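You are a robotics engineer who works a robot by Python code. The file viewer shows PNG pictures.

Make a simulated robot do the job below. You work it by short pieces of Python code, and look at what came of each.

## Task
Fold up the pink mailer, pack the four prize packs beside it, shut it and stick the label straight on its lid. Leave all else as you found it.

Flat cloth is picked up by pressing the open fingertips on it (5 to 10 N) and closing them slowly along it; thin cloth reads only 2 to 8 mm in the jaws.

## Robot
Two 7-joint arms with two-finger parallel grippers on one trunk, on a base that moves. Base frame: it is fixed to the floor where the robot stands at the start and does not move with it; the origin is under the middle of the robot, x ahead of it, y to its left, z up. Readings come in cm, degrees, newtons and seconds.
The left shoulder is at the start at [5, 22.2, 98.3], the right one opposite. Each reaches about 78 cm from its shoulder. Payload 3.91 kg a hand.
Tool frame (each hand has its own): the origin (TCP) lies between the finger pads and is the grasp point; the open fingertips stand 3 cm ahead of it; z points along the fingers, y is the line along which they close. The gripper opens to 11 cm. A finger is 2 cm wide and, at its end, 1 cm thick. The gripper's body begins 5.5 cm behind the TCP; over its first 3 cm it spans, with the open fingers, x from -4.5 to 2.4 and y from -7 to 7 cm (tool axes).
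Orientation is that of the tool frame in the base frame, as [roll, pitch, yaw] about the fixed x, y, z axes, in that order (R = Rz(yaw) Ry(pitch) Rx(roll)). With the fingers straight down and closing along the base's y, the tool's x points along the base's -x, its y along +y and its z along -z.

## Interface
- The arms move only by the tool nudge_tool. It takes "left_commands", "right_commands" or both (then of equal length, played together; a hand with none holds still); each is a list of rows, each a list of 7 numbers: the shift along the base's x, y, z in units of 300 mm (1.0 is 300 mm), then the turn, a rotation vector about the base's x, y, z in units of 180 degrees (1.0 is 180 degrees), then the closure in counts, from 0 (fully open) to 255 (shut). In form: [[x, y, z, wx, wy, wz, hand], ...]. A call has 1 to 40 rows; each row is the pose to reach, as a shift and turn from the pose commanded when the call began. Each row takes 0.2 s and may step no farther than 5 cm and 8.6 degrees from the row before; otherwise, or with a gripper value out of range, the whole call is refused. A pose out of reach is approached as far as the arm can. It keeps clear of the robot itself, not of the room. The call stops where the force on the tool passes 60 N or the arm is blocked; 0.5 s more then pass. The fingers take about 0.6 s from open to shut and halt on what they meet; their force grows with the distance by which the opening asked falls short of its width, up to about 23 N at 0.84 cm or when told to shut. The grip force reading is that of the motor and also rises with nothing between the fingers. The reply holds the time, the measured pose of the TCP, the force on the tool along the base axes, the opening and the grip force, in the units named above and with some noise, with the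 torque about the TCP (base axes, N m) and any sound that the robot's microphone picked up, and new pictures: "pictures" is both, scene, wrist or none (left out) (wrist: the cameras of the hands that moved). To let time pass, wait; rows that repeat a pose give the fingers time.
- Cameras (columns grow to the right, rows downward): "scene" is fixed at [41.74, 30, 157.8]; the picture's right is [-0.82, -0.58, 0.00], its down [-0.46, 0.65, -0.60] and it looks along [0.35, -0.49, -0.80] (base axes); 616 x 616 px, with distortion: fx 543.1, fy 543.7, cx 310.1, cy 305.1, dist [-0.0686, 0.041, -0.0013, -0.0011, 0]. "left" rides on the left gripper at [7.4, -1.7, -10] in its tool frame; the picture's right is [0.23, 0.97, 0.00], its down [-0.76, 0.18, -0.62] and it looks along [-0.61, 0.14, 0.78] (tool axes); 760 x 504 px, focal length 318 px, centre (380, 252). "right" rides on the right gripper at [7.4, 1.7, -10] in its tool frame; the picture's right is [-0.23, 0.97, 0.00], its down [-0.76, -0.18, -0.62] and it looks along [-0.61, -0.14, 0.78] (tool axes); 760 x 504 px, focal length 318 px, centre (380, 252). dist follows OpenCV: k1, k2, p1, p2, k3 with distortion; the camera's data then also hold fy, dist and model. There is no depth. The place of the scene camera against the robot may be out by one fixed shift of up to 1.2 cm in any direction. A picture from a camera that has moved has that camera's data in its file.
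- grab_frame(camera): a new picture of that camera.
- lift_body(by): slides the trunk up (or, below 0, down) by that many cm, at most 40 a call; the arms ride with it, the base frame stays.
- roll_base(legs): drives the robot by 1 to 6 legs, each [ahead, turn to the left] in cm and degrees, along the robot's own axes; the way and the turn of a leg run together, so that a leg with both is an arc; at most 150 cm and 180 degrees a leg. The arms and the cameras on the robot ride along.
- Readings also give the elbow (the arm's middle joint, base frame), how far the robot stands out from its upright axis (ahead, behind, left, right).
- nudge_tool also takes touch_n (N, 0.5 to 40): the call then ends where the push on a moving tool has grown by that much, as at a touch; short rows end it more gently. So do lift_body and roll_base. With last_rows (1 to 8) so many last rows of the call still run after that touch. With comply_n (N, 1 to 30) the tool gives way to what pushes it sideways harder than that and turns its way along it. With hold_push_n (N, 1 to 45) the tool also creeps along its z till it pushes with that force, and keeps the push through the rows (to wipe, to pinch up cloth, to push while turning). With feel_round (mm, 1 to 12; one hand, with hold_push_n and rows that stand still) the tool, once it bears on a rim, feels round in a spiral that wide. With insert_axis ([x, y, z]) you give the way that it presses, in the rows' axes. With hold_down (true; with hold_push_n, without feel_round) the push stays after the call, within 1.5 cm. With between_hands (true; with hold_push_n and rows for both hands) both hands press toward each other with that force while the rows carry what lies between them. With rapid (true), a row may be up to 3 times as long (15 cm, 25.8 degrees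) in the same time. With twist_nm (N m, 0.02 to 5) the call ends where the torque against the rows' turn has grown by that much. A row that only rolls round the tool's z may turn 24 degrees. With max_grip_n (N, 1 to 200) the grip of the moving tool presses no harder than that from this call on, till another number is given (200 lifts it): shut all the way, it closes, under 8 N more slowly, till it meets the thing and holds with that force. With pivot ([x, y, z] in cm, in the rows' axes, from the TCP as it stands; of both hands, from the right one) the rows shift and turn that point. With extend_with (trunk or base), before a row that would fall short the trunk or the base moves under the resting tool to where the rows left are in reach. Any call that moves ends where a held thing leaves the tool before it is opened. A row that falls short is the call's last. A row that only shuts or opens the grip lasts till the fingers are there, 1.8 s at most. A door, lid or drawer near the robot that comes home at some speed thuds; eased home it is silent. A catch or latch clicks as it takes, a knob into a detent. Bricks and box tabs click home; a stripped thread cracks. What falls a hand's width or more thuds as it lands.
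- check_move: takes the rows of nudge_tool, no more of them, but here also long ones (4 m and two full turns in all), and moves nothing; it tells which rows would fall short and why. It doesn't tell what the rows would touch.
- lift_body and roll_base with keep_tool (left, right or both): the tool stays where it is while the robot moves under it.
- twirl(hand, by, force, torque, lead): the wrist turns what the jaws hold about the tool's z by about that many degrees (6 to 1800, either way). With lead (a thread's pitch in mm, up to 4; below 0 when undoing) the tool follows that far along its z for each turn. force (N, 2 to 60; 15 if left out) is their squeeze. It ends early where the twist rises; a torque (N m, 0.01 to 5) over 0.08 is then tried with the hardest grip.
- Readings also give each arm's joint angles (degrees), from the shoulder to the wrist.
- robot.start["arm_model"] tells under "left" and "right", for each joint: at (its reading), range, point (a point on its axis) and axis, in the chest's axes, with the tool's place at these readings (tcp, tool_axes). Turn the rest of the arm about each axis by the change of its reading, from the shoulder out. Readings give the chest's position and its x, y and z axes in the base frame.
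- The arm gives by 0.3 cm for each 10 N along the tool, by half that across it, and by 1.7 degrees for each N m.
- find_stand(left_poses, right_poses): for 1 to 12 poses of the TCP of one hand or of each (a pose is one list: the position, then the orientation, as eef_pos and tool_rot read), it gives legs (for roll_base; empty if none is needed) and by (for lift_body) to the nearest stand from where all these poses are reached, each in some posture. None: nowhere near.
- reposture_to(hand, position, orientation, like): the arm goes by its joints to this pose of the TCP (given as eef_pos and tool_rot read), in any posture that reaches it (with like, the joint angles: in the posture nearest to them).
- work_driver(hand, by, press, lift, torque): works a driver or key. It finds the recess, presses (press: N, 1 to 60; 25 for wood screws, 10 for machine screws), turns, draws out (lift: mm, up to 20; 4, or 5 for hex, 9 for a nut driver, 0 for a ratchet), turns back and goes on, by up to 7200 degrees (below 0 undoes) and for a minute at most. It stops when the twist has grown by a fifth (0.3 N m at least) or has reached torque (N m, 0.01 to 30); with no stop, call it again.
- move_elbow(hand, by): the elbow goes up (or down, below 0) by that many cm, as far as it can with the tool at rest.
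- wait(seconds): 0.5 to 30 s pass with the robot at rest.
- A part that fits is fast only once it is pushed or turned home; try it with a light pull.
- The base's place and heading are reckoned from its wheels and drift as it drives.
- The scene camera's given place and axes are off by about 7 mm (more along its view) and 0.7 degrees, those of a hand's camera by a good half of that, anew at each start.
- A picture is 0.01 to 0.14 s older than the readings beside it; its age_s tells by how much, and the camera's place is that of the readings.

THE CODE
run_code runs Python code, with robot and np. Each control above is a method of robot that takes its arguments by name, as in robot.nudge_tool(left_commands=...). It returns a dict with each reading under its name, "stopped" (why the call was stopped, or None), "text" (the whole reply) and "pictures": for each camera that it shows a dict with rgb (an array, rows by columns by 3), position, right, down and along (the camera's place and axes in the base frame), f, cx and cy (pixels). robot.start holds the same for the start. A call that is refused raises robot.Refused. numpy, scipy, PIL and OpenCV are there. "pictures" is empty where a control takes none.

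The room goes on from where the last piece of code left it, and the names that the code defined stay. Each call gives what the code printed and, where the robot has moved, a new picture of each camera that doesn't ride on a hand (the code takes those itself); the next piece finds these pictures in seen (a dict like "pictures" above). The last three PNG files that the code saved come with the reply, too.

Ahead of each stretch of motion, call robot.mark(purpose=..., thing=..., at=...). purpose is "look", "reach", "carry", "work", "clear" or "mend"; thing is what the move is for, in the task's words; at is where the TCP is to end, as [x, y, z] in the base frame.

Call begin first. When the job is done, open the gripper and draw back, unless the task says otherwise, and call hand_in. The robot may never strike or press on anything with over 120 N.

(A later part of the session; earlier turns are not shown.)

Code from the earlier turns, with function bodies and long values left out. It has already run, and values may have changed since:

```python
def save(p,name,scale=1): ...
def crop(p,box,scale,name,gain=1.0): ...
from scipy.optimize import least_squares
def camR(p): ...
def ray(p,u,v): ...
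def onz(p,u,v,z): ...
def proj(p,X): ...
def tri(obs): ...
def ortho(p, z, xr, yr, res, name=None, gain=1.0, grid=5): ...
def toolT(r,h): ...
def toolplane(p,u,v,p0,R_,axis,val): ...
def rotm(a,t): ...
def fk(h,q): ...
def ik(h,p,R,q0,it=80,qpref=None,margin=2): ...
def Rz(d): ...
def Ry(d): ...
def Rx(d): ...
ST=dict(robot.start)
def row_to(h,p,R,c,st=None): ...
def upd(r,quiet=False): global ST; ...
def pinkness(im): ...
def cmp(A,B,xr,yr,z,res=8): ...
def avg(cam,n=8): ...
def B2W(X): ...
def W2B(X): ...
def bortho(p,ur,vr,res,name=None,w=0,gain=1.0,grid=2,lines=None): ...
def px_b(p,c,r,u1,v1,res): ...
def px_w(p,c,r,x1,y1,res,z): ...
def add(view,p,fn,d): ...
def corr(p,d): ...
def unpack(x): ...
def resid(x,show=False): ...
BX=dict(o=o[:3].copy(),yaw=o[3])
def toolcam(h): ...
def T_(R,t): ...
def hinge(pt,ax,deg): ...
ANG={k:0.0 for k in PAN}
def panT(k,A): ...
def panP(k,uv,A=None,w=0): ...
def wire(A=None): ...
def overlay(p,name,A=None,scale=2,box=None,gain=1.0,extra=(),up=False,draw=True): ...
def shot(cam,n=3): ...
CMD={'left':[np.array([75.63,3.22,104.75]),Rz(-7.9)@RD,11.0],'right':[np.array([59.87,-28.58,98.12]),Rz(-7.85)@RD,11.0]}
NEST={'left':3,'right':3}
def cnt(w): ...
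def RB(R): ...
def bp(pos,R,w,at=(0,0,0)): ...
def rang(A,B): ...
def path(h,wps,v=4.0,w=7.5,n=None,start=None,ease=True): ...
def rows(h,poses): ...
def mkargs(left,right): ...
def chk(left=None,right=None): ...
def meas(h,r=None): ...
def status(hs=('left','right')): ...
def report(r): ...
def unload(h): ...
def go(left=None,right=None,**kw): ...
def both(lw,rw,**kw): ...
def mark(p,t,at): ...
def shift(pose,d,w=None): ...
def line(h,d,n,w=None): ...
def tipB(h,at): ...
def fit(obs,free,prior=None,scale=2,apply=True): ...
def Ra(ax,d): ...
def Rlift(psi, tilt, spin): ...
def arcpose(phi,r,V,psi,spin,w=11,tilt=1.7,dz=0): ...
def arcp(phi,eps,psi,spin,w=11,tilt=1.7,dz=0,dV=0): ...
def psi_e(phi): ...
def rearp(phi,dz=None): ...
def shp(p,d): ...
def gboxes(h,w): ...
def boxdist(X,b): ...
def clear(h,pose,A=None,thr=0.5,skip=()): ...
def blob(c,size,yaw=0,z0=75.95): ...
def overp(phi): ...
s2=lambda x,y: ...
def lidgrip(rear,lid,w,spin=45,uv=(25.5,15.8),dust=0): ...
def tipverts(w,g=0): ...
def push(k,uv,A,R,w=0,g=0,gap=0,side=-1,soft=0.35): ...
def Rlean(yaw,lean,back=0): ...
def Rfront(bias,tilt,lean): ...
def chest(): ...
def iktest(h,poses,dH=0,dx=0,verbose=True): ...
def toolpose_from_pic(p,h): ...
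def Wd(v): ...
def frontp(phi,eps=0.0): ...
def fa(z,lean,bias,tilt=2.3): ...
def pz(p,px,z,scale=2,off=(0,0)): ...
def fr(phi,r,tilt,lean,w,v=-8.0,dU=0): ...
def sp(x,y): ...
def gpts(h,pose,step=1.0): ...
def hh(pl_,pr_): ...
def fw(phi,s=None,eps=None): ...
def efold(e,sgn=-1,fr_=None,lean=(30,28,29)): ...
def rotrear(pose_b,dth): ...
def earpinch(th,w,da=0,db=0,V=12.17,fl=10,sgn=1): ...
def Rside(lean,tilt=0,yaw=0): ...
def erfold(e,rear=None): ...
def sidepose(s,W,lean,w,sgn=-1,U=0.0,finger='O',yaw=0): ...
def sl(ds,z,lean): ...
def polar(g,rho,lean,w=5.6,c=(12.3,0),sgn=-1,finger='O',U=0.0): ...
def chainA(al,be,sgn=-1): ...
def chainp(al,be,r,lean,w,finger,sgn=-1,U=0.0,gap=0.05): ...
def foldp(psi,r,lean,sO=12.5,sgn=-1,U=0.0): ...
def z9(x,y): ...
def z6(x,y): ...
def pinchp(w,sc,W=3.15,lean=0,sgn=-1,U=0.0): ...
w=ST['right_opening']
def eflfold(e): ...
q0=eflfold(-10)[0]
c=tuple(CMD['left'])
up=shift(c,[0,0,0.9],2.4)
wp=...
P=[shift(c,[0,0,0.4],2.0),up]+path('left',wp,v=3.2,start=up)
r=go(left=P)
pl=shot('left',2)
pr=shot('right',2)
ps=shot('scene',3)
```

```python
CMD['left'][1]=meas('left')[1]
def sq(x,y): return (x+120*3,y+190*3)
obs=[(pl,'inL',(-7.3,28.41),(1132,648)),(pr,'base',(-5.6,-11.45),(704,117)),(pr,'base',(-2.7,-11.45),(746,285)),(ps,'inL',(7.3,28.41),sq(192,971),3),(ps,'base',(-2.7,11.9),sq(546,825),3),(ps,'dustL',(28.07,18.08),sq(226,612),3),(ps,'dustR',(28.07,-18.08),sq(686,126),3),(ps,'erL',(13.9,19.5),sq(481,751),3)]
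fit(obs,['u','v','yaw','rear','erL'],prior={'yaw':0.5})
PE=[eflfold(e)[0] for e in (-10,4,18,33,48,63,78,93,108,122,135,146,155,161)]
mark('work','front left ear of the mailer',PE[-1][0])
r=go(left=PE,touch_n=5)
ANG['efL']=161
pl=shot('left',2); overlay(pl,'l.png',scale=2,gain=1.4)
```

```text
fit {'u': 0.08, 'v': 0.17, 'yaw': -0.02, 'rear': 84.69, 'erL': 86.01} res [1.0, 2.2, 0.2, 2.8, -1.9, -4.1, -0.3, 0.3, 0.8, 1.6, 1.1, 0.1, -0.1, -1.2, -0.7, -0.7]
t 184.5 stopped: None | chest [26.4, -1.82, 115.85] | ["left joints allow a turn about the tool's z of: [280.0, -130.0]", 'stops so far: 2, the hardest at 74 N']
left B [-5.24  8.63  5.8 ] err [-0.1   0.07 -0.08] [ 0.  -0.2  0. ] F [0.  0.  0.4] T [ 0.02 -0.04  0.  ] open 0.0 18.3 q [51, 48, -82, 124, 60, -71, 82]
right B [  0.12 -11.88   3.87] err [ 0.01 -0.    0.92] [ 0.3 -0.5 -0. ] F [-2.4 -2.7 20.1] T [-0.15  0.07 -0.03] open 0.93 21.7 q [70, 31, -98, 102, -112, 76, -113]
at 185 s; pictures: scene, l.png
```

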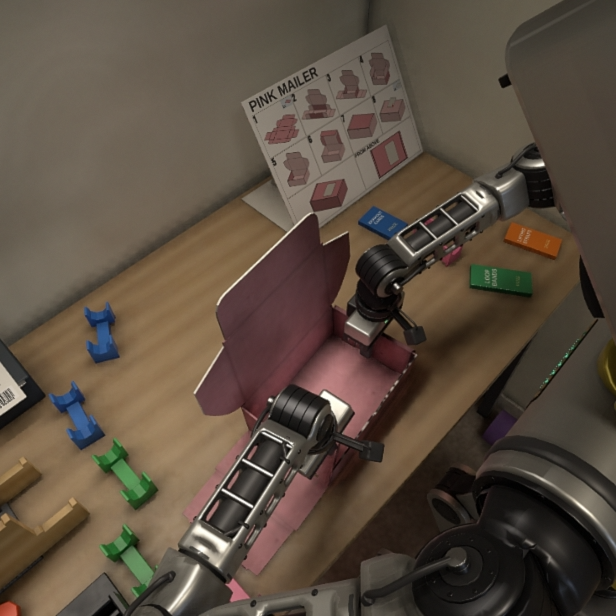

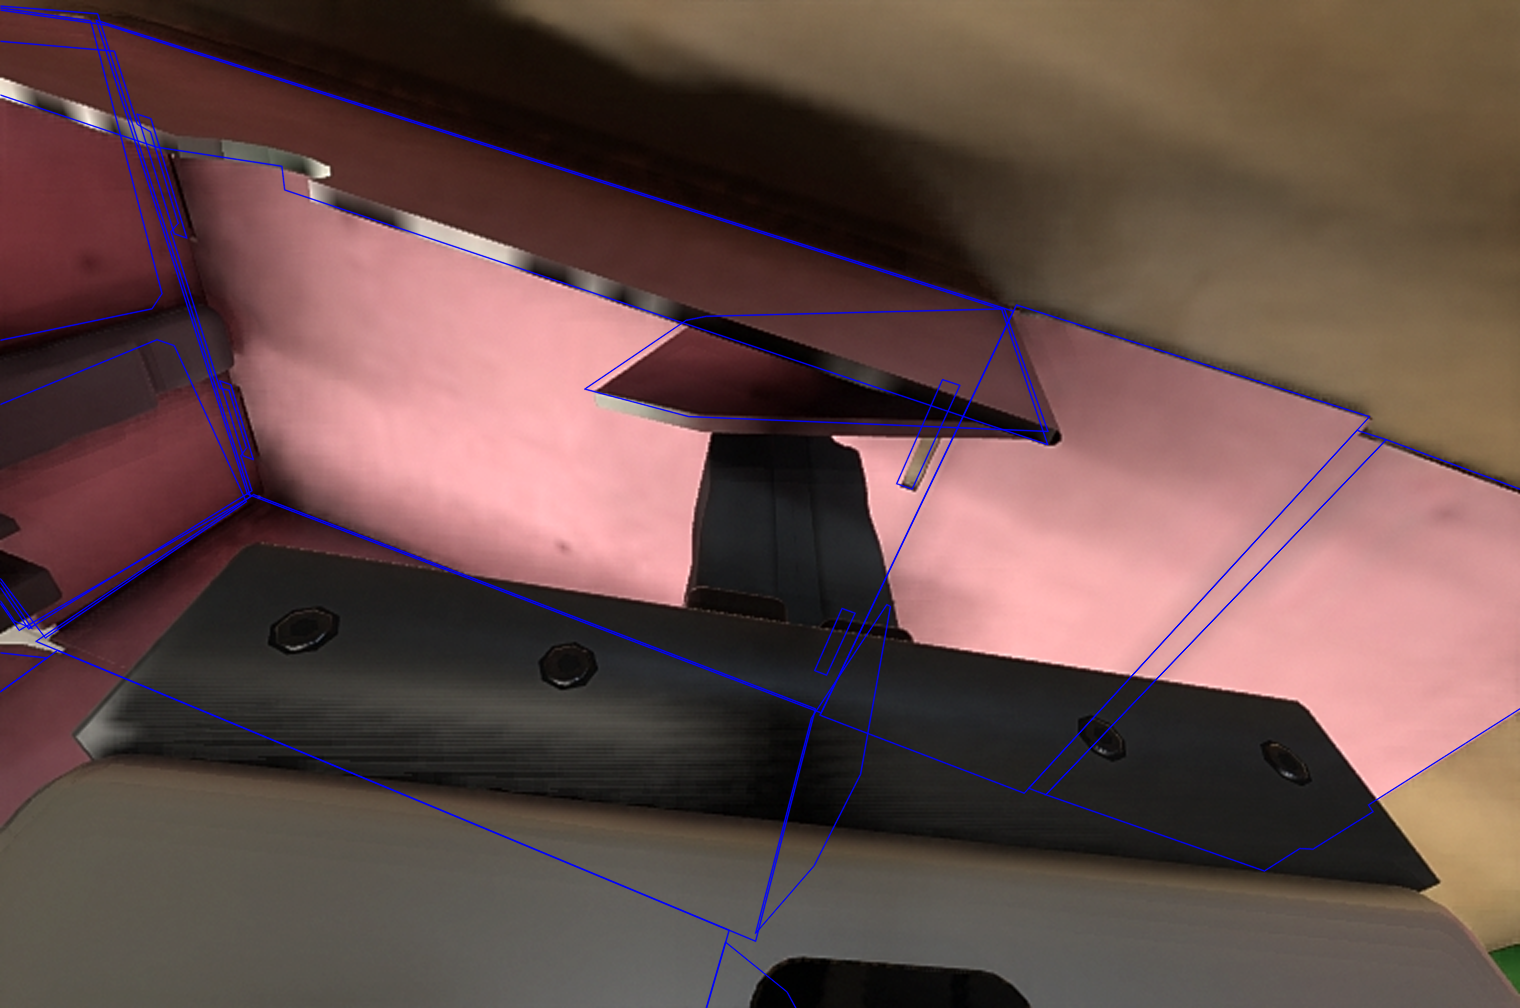

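```python
UL=0.8
P0=[eflfold(e)[0] for e in (150,128,104,82)]
wp=[bp([-2.6,18.0,3.2],Rside(-16,3),0.5,at=(0,0,3)),sidepose(26.3,3.0,8,5.5,1,U=0.3),sidepose(28.8,1.7,3,7.5,1,U=UL),sidepose(28.88,0.45,2.6,7.5,1,U=UL)]
P=P0+path('left',wp,v=3.4,w=7.5,start=P0[-1])
print([clear('left',q,dict(ANG,efL=85),thr=0.6) for q in P[3:]])
mark('reach','left side wall of the mailer',P[-1][0])
if chk(left=P):
    r=go(left=P); ANG['efL']=85
    pl=shot('left'); overlay(pl,'l.png',scale=2,gain=1.3)
    pr=shot('right'); overlay(pr,'r.png',scale=2,gain=1.2)
    ps=shot('scene',3); overlay(ps,'s.png',scale=3,box=(120,190,540,616),gain=1.2)
```

```text
['f-/efL:0.5', '', '', '', '', '', 'f+/table:0.5']
check: every row is in reach
t 187.0 stopped: None | chest [26.4, -1.82, 115.86] | ["left joints allow a turn about the tool's z of: [230.0, -110.0]", 'stops so far: 2, the hardest at 74 N']
left B [ 0.9  25.33  3.6 ] err [ 0.08  0.04 -0.01] [-0.1 -0.2  0. ] F [ 0.4 -0.6 -0.3] T [-0.04 -0.02 -0.01] open 7.53 0.1 q [50, 66, -79, 115, 66, -72, 58]
right B [  0.13 -11.87   3.87] err [0.02 0.01 0.92] [ 0.2 -0.5  0.1] F [-2.  -2.8 21.8] T [-0.15  0.07  0.04] open 0.93 21.0 q [70, 31, -98, 102, -112, 76, -113]
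at 187 s; pictures: scene, l.png, r.png, s.png
```

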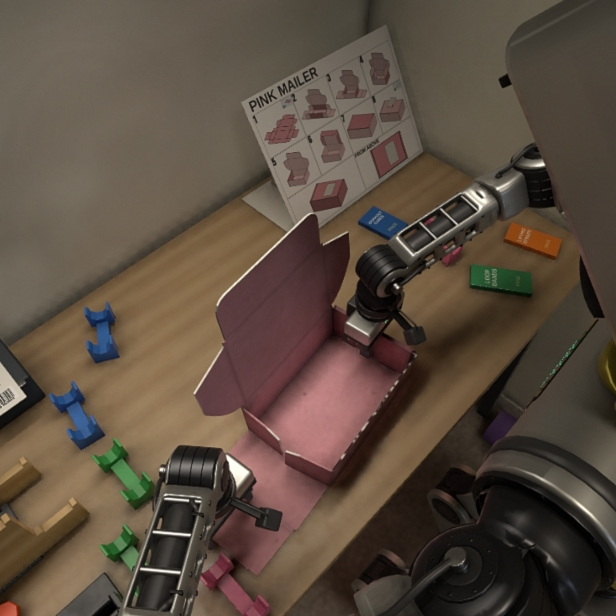

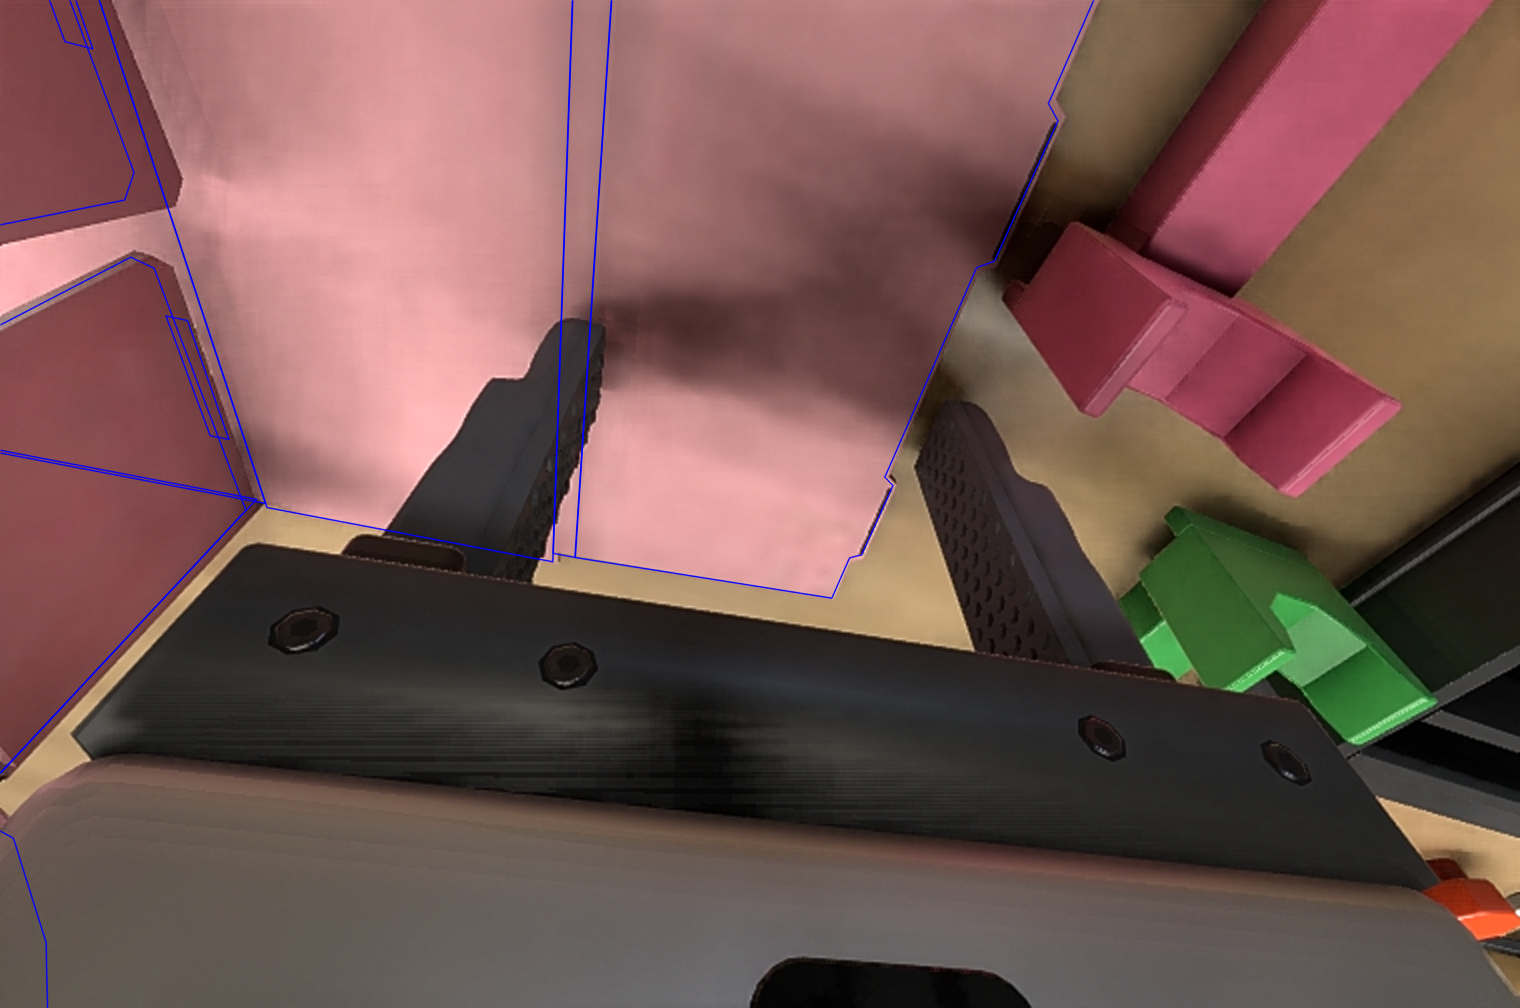

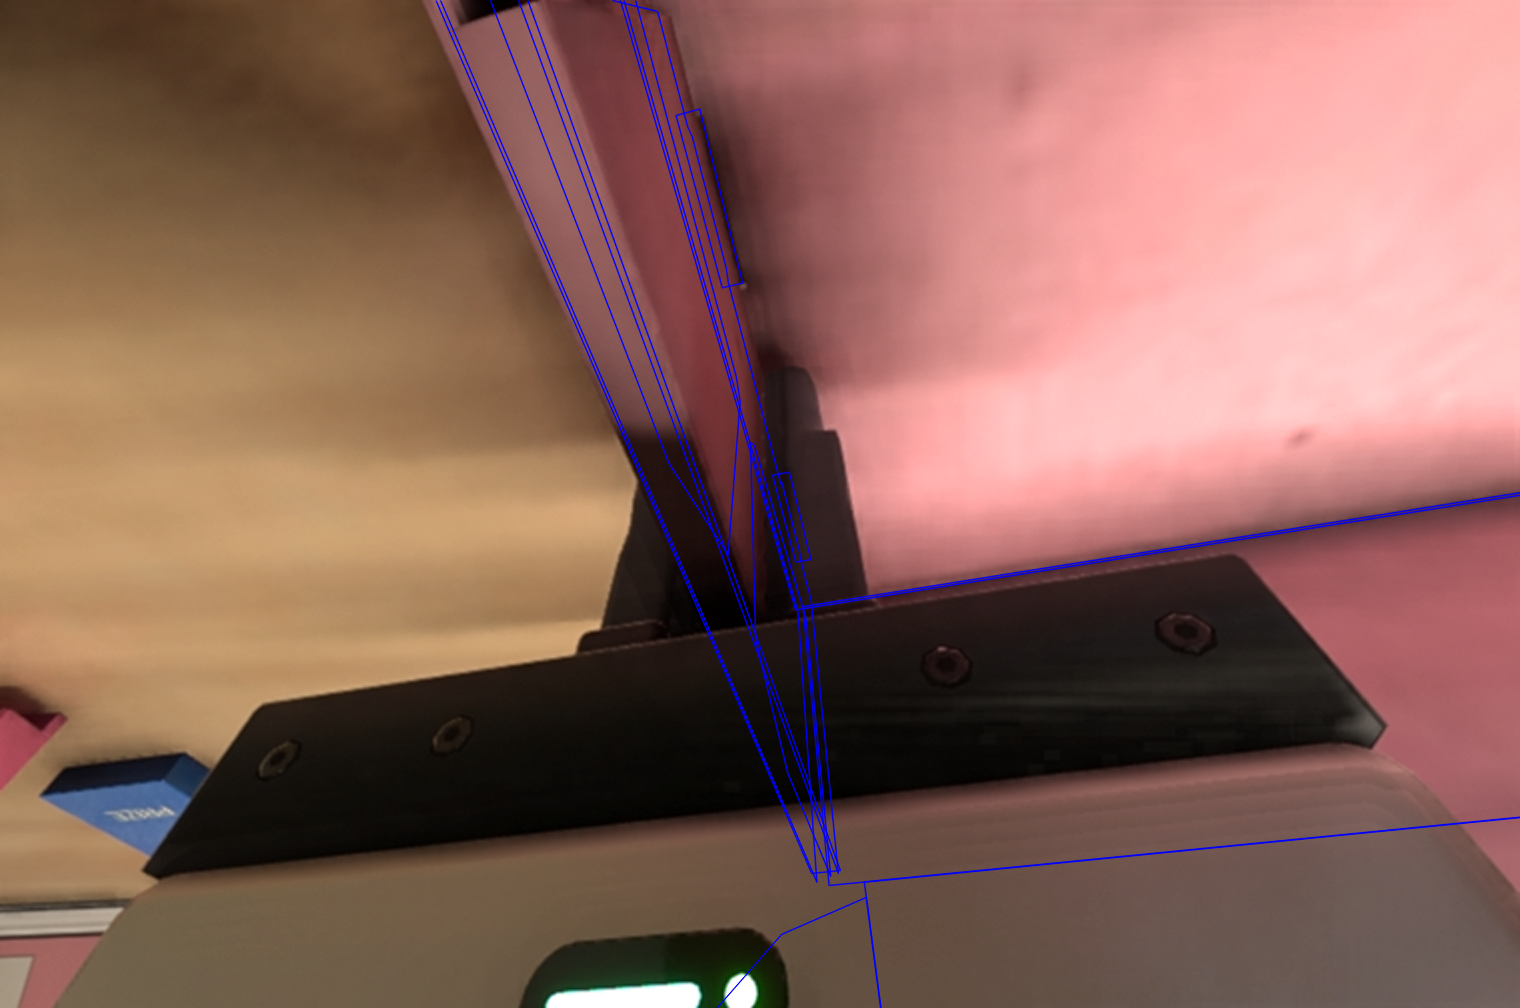

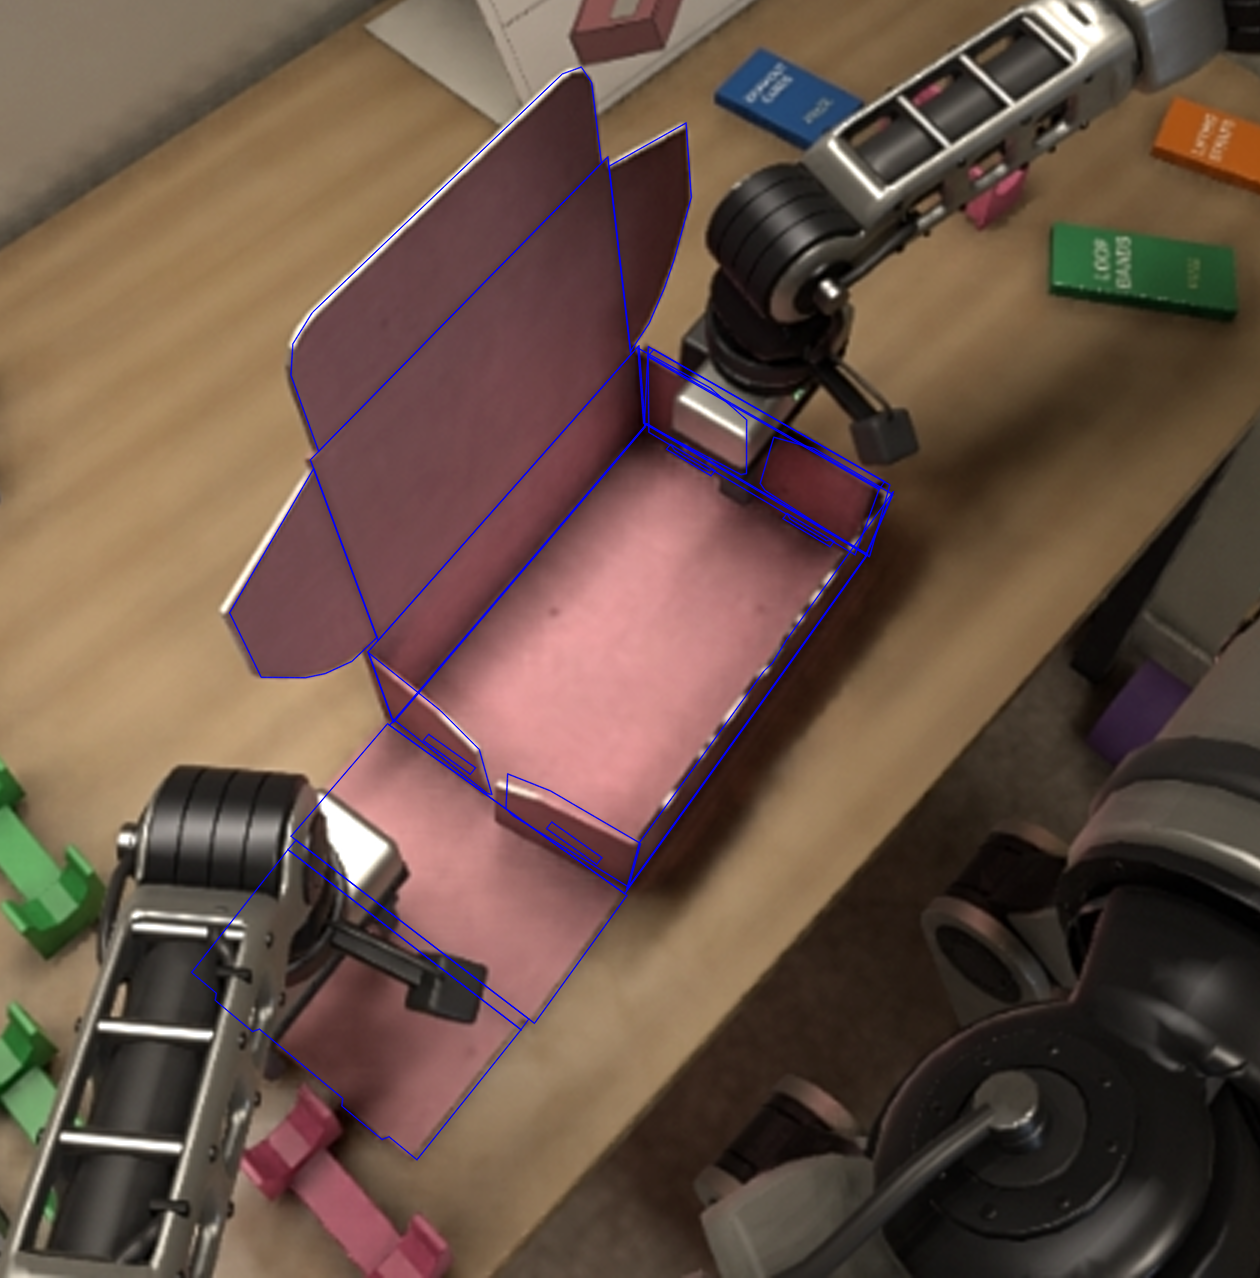

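```python
ANG['efL']=80
mark('work','left side wall of the mailer',polar(86,12.0,30,sgn=1,U=UL)[0])
r=go(left=[sidepose(28.85,z,2.6,7.5,1,U=UL) for z in (0.3,0.1,-0.1,-0.25,-0.4)],touch_n=2)
t=tipB('left',(0,3.75,3)); print(t.round(2))
if r['stopped'] and t[2]<0.22:
    c=tuple(CMD['left']); p2=shift(c,[0,0,-0.09],5.6)
    r=go(left=[shift(c,[0,0,-0.09],7.0),p2,p2],max_grip_n=5)
    WE=ST['left_opening']; print(WE, tipB('left',(0,WE/2,3)).round(2))
    if 5.95<WE<7.1:
        c=CMD['left']; a0=W2B(c[0]+c[1]@np.array([0,WE/2,3])); print(a0)
        def sl(ds,z,lean):
            q=sidepose(a0[1]-ds,a0[2]+z,lean,WE,1,U=a0[0]); return (q[0],q[1],5.6)
        wp=[sl(0.12,0.03,2.6),sl(0.2,0.5,2.6),sl(0.3,1.4,3),sl(0.55,2.6,4),sl(0.95,3.8,6),sl(1.55,4.8,8),sl(2.2,5.4,10)]
        r=go(left=wp)
        w=ST['left_opening']; print(w, tipB('left',(0,w/2,3)).round(2))
        ANG.update(outL=0,topL=24,inL=24)
pl=shot('left',1); overlay(pl,'l.png',scale=2,gain=1.3)
```

```text
t 188.3 stopped: stopped in row 4 (left hand): the force on the tool changed by as much as was asked; the commanded pose now lies on the row's line, as far along as the tool got | chest [26.5, -1.91, 115.82] | ["left joints allow a turn about the tool's z of: [230.0, -120.0]", 'stops so far: 2, the hardest at 74 N', "stopped in row 4 (left hand): the force on the tool changed by as much as was asked; the commanded pose now lies on the row's line, as far along as the tool got"]
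left B [ 0.93 25.2   3.19] err [0. 0. 0.] [-0.1  0.   0. ] F [-0.1  0.2  0.5] T [0.03 0.02 0.  ] open 7.53 0.1 q [52, 66, -82, 115, 66, -71, 59]
right B [  0.25 -11.91   3.72] err [ 0.14 -0.03  0.77] [ 0.2 -0.5 -0. ] F [ 0.9 -1.4  3.8] T [ 0.04  0.22 -0.03] open 0.93 22.1 q [70, 31, -98, 102, -112, 76, -112]
[9.30e-01 2.88e+01 2.00e-02]
t 194.2 stopped: None | chest [26.47, -1.9, 115.85] | ["left joints allow a turn about the tool's z of: [230.0, -120.0]", 'stops so far: 2, the hardest at 74 N']
left B [ 0.69 25.41  3.1 ] err [-0.24  0.21  0.  ] [ 0.3 -0.   0.2] F [-0.3  5.   2.7] T [ 0.19  0.02 -0.03] open 6.13 3.7 q [52, 66, -82, 115, 66, -71, 59]
right B [  0.12 -11.94   3.73] err [ 0.01 -0.06  0.78] [-0.1 -0.5  0.2] F [-0.2 -3.7  2.9] T [-0.06  0.01  0.  ] open 0.93 21.8 q [70, 31, -98, 102, -112, 76, -112]
6.13 [ 6.800e-01  2.835e+01 -2.000e-02]
[ 0.93288637 28.12271013 -0.03594927]
t 196.4 stopped: None | chest [26.48, -1.91, 115.84] | ["left joints allow a turn about the tool's z of: [230.0, -110.0]", 'stops so far: 2, the hardest at 74 N']
left B [ 0.77 23.38  8.74] err [-0.08 -0.02 -0.06] [-0.1  0.   0.1] F [-0.6  0.1  0. ] T [-0.02  0.04 -0.02] open 5.68 0.1 q [55, 71, -76, 121, 76, -71, 57]
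right B [  0.2  -11.95   3.75] err [ 0.09 -0.07  0.8 ] [ 0.2 -0.4  0.2] F [ 0.8 -0.7  3.3] T [-0.04  0.13  0.04] open 0.93 22.0 q [70, 31, -98, 102, -112, 76, -112]
5.68 [ 0.77 25.65  5.29]
at 196 s; pictures: scene, l.png
```

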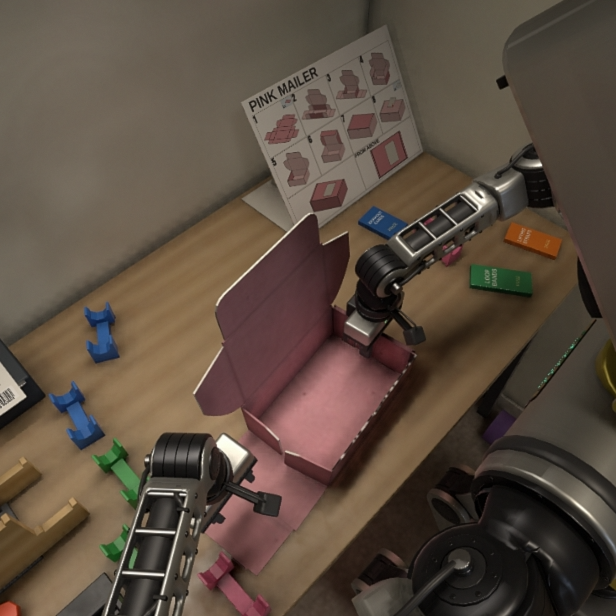

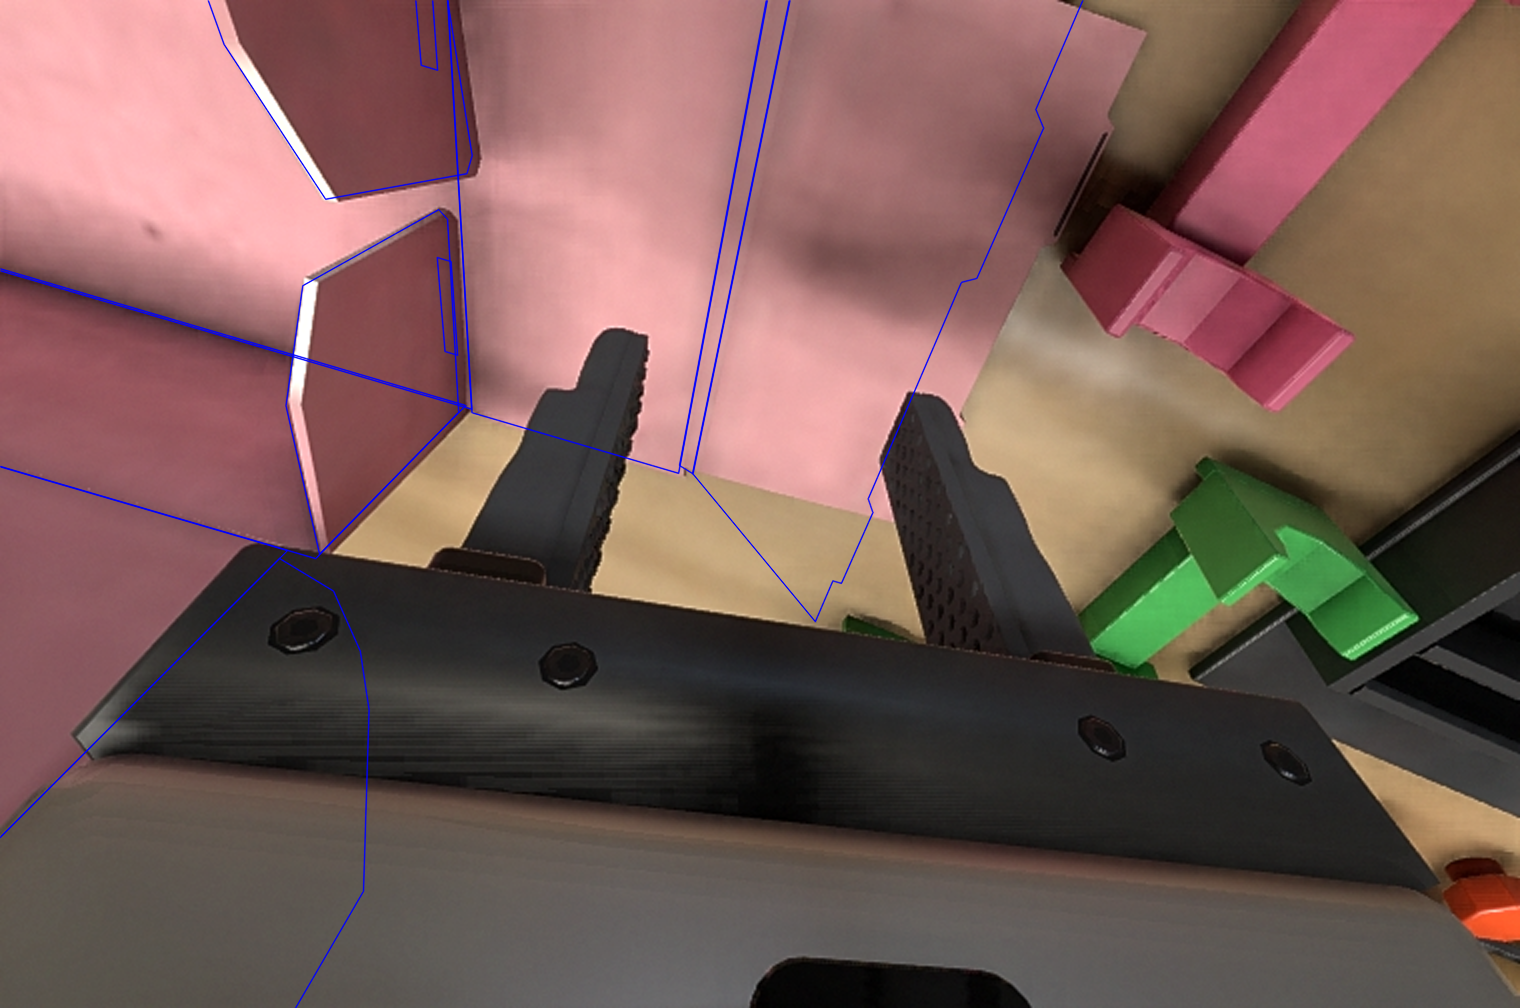

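```python
ANG.update(outL=0,topL=0,inL=0)
CMD['right'][0]=unload('right'); CMD['right'][1]=meas('right')[1]; NEST['right']=1
R0=tuple(CMD['right'])
def rollR(a,dz=0):
    pv=B2W(np.array([0,-12.5,-0.05])); M=Rz(BX['yaw'])@Rx(a)@Rz(-BX['yaw']); return (pv+M@(R0[0]-pv)+[0,0,dz],M@R0[1],0.0)
lw=[sidepose(29.0,4.2,16,8.6,1,U=UL),sidepose(29.0,1.6,20,9,1,U=UL),sidepose(28.7,0.42,20,9,1,U=UL)]
a=path('left',lw,v=2.2); n=len(a); b=[rollR(3.2*min(1,(i+1)/(n-1))) for i in range(n)]
print([clear('left',q,thr=0.5) for q in a])
mark('mend','left side wall of the mailer',a[-1][0])
if chk(a,b):
    r=go(a,b,max_grip_n=200)
    pl=shot('left',2); overlay(pl,'l.png',scale=2,gain=1.3)
    ps=shot('scene',3); overlay(ps,'s.png',scale=3,box=(120,190,540,616),gain=1.2)
```

```text
['', '', '', '', 'f+/table:0.2']
check: every row is in reach
t 198.5 stopped: None | chest [26.51, -1.91, 115.84] | ["left joints allow a turn about the tool's z of: [210.0, -130.0]", "right joints allow a turn about the tool's z of: [320.0, -60.0]", 'stops so far: 2, the hardest at 74 N']
left B [ 0.83 25.44  4.76] err [ 0.02 -0.04 -0.01] [-0.  0.  0.] F [0.5 0.3 0.7] T [0.01 0.02 0.01] open 8.9 0.0 q [48, 75, -77, 114, 84, -55, 41]
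right B [  0.29 -12.09   3.75] err [0.05 0.03 0.04] [-0.3  0.2  0. ] F [-0.7  0.3  0.6] T [-0.15  0.01  0.03] open 0.93 22.0 q [69, 33, -97, 103, -110, 74, -114]
at 199 s; pictures: scene, l.png, s.png
```

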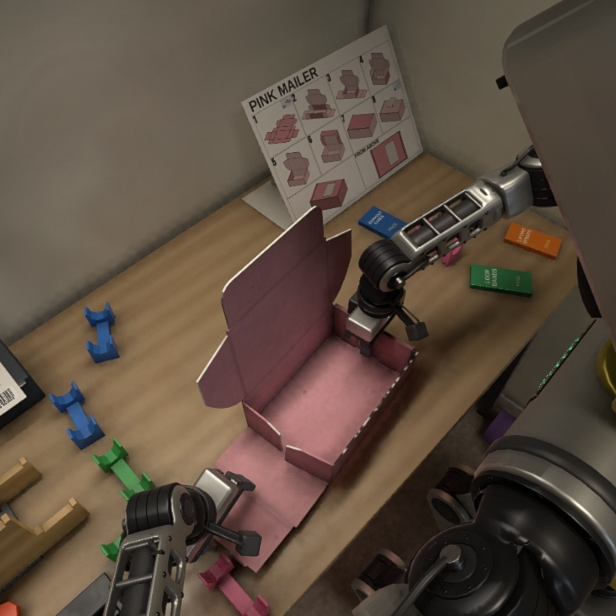

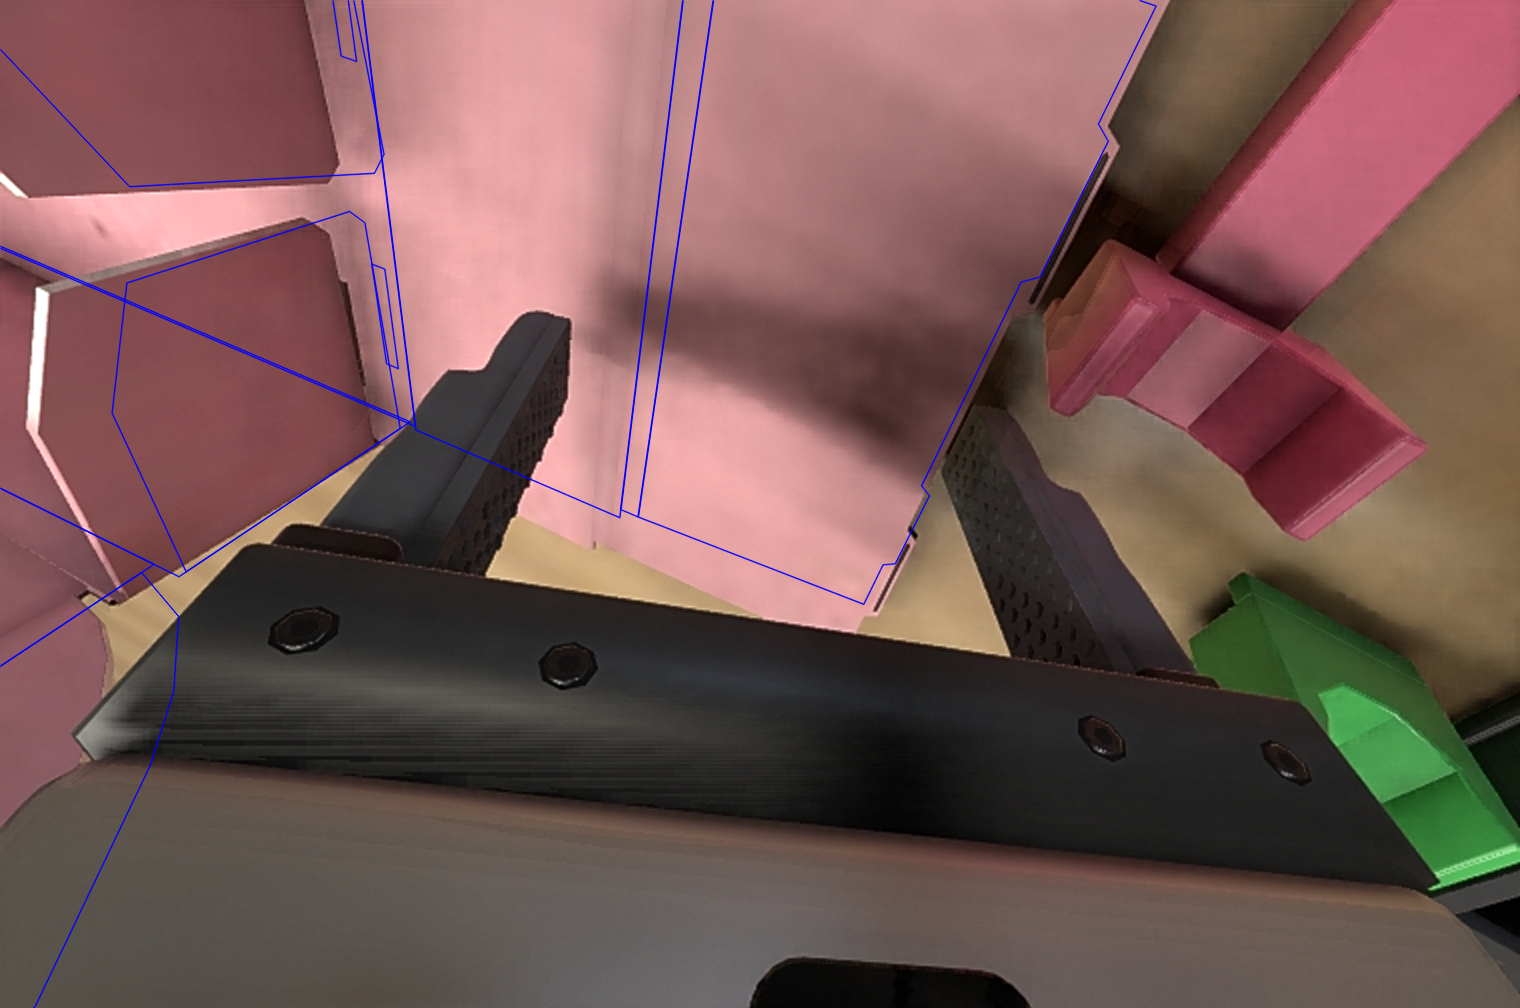

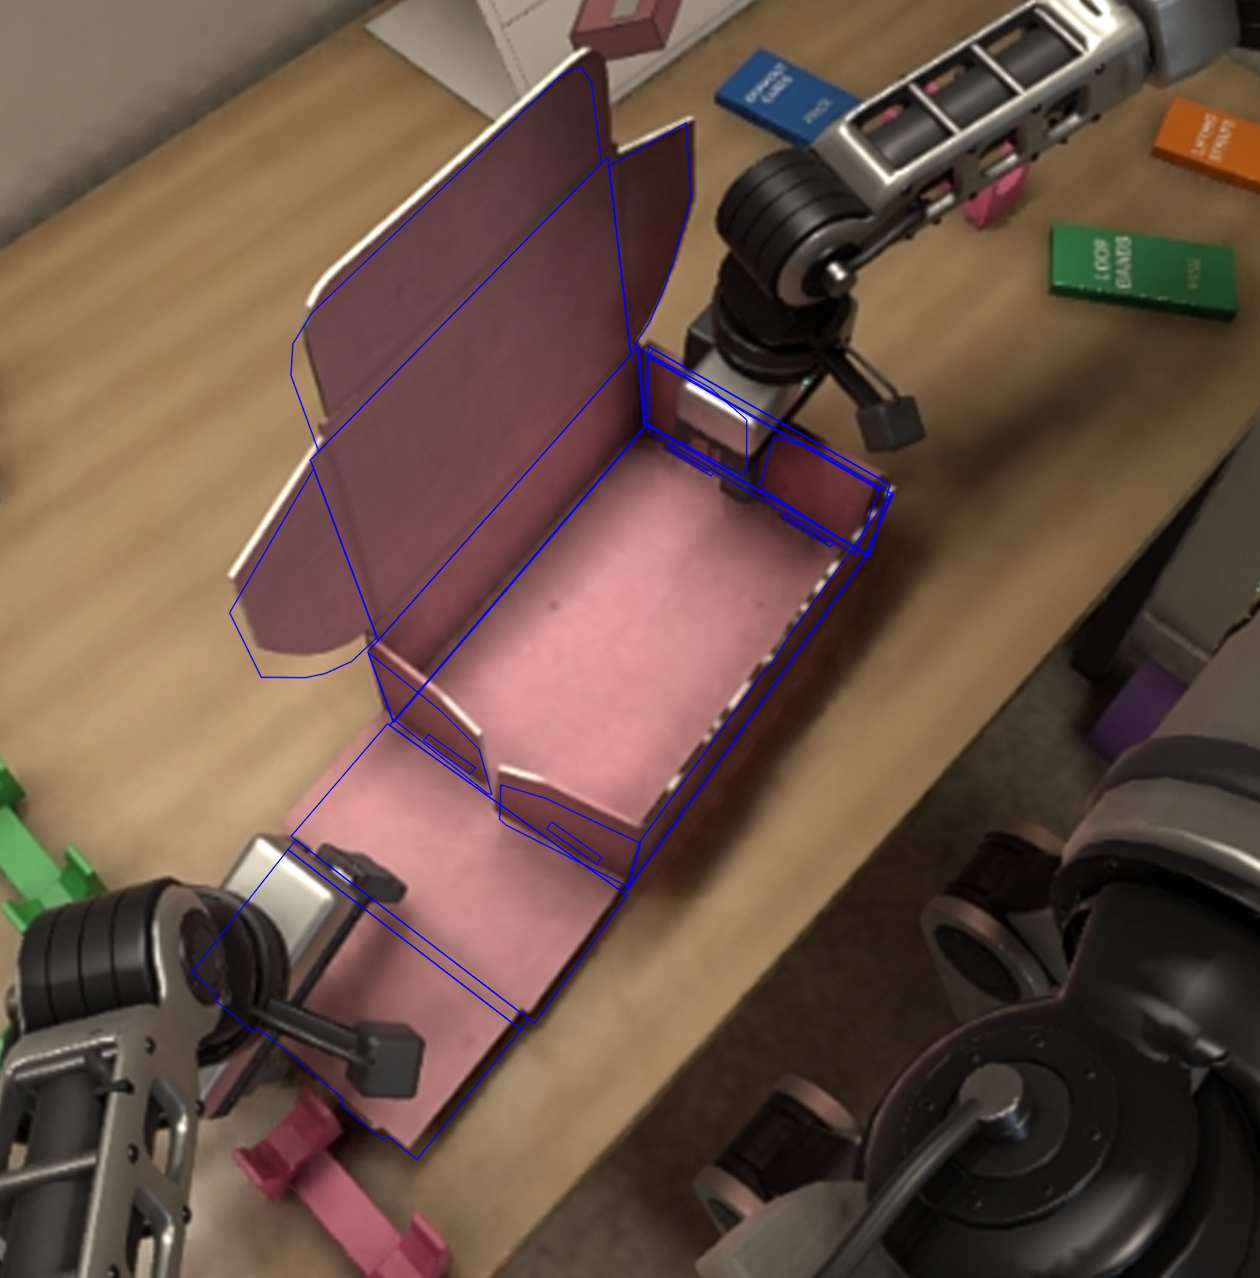

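```python
pts=[(-2.7,(1016,317)),(2.7,(911,526)),(-5.6,(1109,128))]
s_=least_squares(lambda x: np.concatenate([proj(pl,B2W(np.array([[u+x[2],x[0],x[1]]])))[0]-((np.array(px)+.5)/2-.5) for u,px in pts]+[[x[2]/0.15]]),[28.4,1.5,0]); print(s_.x.round(2),s_.fun.round(1))
sE,WEd=s_.x[:2]
s0=sE-(WEd-0.2-0.42)*np.tan(np.radians(20))-0.1; print('pad tip to',s0)
lw=[sidepose(s0+0.25,0.42,20,9,1,U=UL),sidepose(s0,0.7,20,9,1,U=UL),polar(6.5,15.35,20,9,sgn=1,U=UL),polar(12,15.1,20,9,sgn=1,U=UL),polar(18,14.7,21,9,sgn=1,U=UL),polar(24,14.2,23,9,sgn=1,U=UL)]
rw=[rollR(3.2),rollR(3.2),rollR(2.6),rollR(1.6),rollR(0.6),rollR(0,-0.15)]
if 0.9<WEd<2.6 and chk(lw,rw):
    mark('work','left side wall of the mailer',polar(86,12.0,30,sgn=1,U=UL)[0])
    r=go(lw,rw)
    ANG.update(outL=12,topL=18,inL=18)
    pl=shot('left',1); overlay(pl,'l.png',scale=2,gain=1.3)
```

```text
[28.39  2.05  0.  ] [ 1.3 -3.4 -1.1  1.8 -0.4  1.7  0. ]
pad tip to 27.774266104323093
check: every row is in reach
t 200.2 stopped: None | chest [26.46, -1.91, 115.85] | ["left joints allow a turn about the tool's z of: [220.0, -120.0]", "right joints allow a turn about the tool's z of: [320.0, -60.0]", 'stops so far: 2, the hardest at 74 N']
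left B [ 0.85 22.31 10.5 ] err [0.05 0.   0.2 ] [ 0.4 -0.2  0.2] F [-0.9  3.   0.5] T [0.1  0.   0.02] open 8.96 1.2 q [52, 75, -72, 120, 88, -61, 48]
right B [  0.04 -12.04   3.63] err [-0.15 -0.1   0.13] [-0.2 -0.1 -0.3] F [-2.2 -3.7  5.5] T [-0.07  0.02  0.05] open 0.93 21.5 q [70, 31, -98, 102, -112, 76, -112]
at 200 s; pictures: scene, l.png
```

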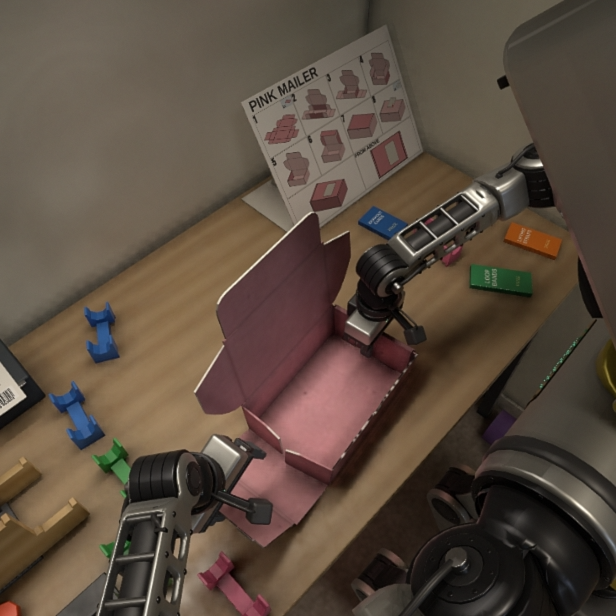

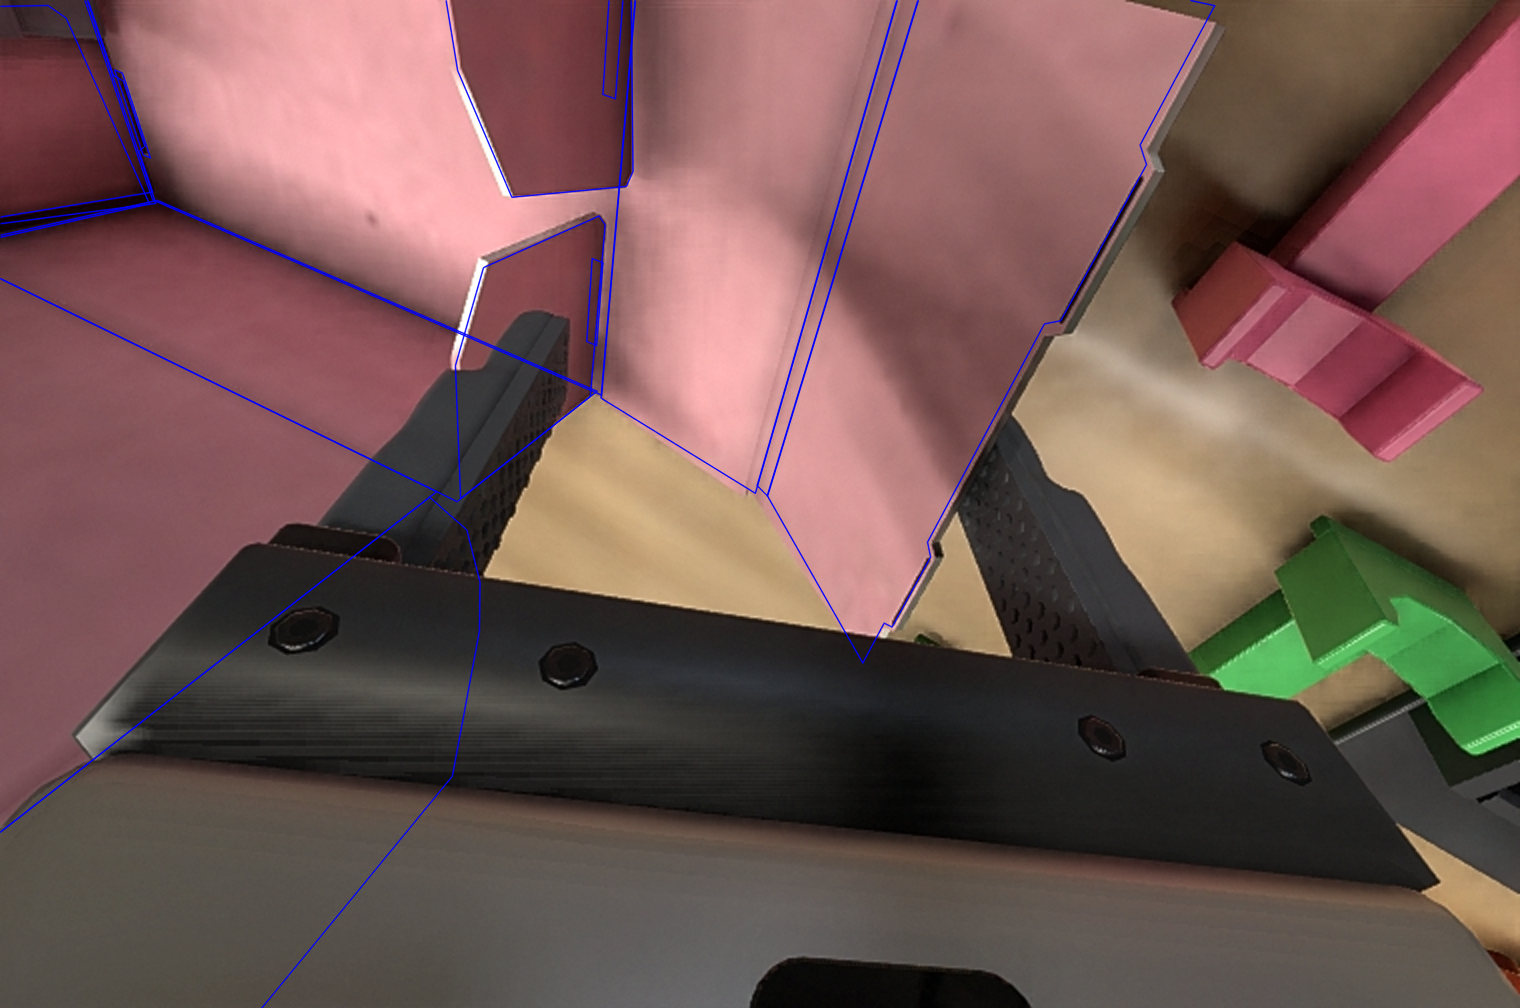

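```python
P=[polar(g,rho,l,w,sgn=1,U=u) for g,rho,l,w,u in ((31,13.6,26,8.6,0.8),(39,13.0,28,8.0,0.7),(49,12.5,30,7.4,0.6),(60,12.1,30,6.8,0.5),(71,11.9,30,6.3,0.4),(82,11.8,30,6,0.3))]
SEQ=[(80,35,3.8,30,6,'O'),(88,38,3.7,30,6,'O'),(89.5,50,3.7,30,6,'O'),(89.5,63,3.7,29,5.6,'O'),(89.5,73,3.7,26,4.0,'O'),(89.5,80,3.7,22,2.2,'O'),(89.5,83,3.7,17,0.6,'O')]
P+=[chainp(*x,sgn=1,U=0.2,gap=0.12) for x in SEQ]
print([clear('left',q,thr=0.8,skip=('inL','outL','topL')) for q in P])
if chk(left=P):
    r=go(left=P)
    ANG.update(chainA(89,84,1)); ANG.update(erL=90,efL=90)
    pl=shot('left',2); overlay(pl,'l.png',scale=3,gain=1.4,box=(160,0,600,340))
    w=ST['left_opening']; print('O',tipB('left',(0,w/2,3)).round(2))
```

```text
['', '', '', '', '', '', '', '', '', '', '', '', '']
check: every row is in reach
t 203.2 stopped: None | chest [26.48, -1.86, 115.94] | ["left joints allow a turn about the tool's z of: [250.0, -110.0]", 'stops so far: 2, the hardest at 74 N']
left B [ 0.3   8.19 12.28] err [0.1  0.03 0.08] [-0.3  0.   0.1] F [-1.2 -1.   2.7] T [-0.02  0.02  0.  ] open 0.66 0.1 q [61, 47, -77, 121, 73, -75, 78]
right B [  0.04 -11.93   3.78] err [-0.15  0.01  0.28] [-0.1 -0.1 -0.3] F [ 1.6 -2.9  5.5] T [-0.03  0.42  0.04] open 0.93 21.4 q [70, 31, -98, 102, -112, 76, -112]
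O [0.3  7.62 9.32]
at 203 s; pictures: scene, l.png
```

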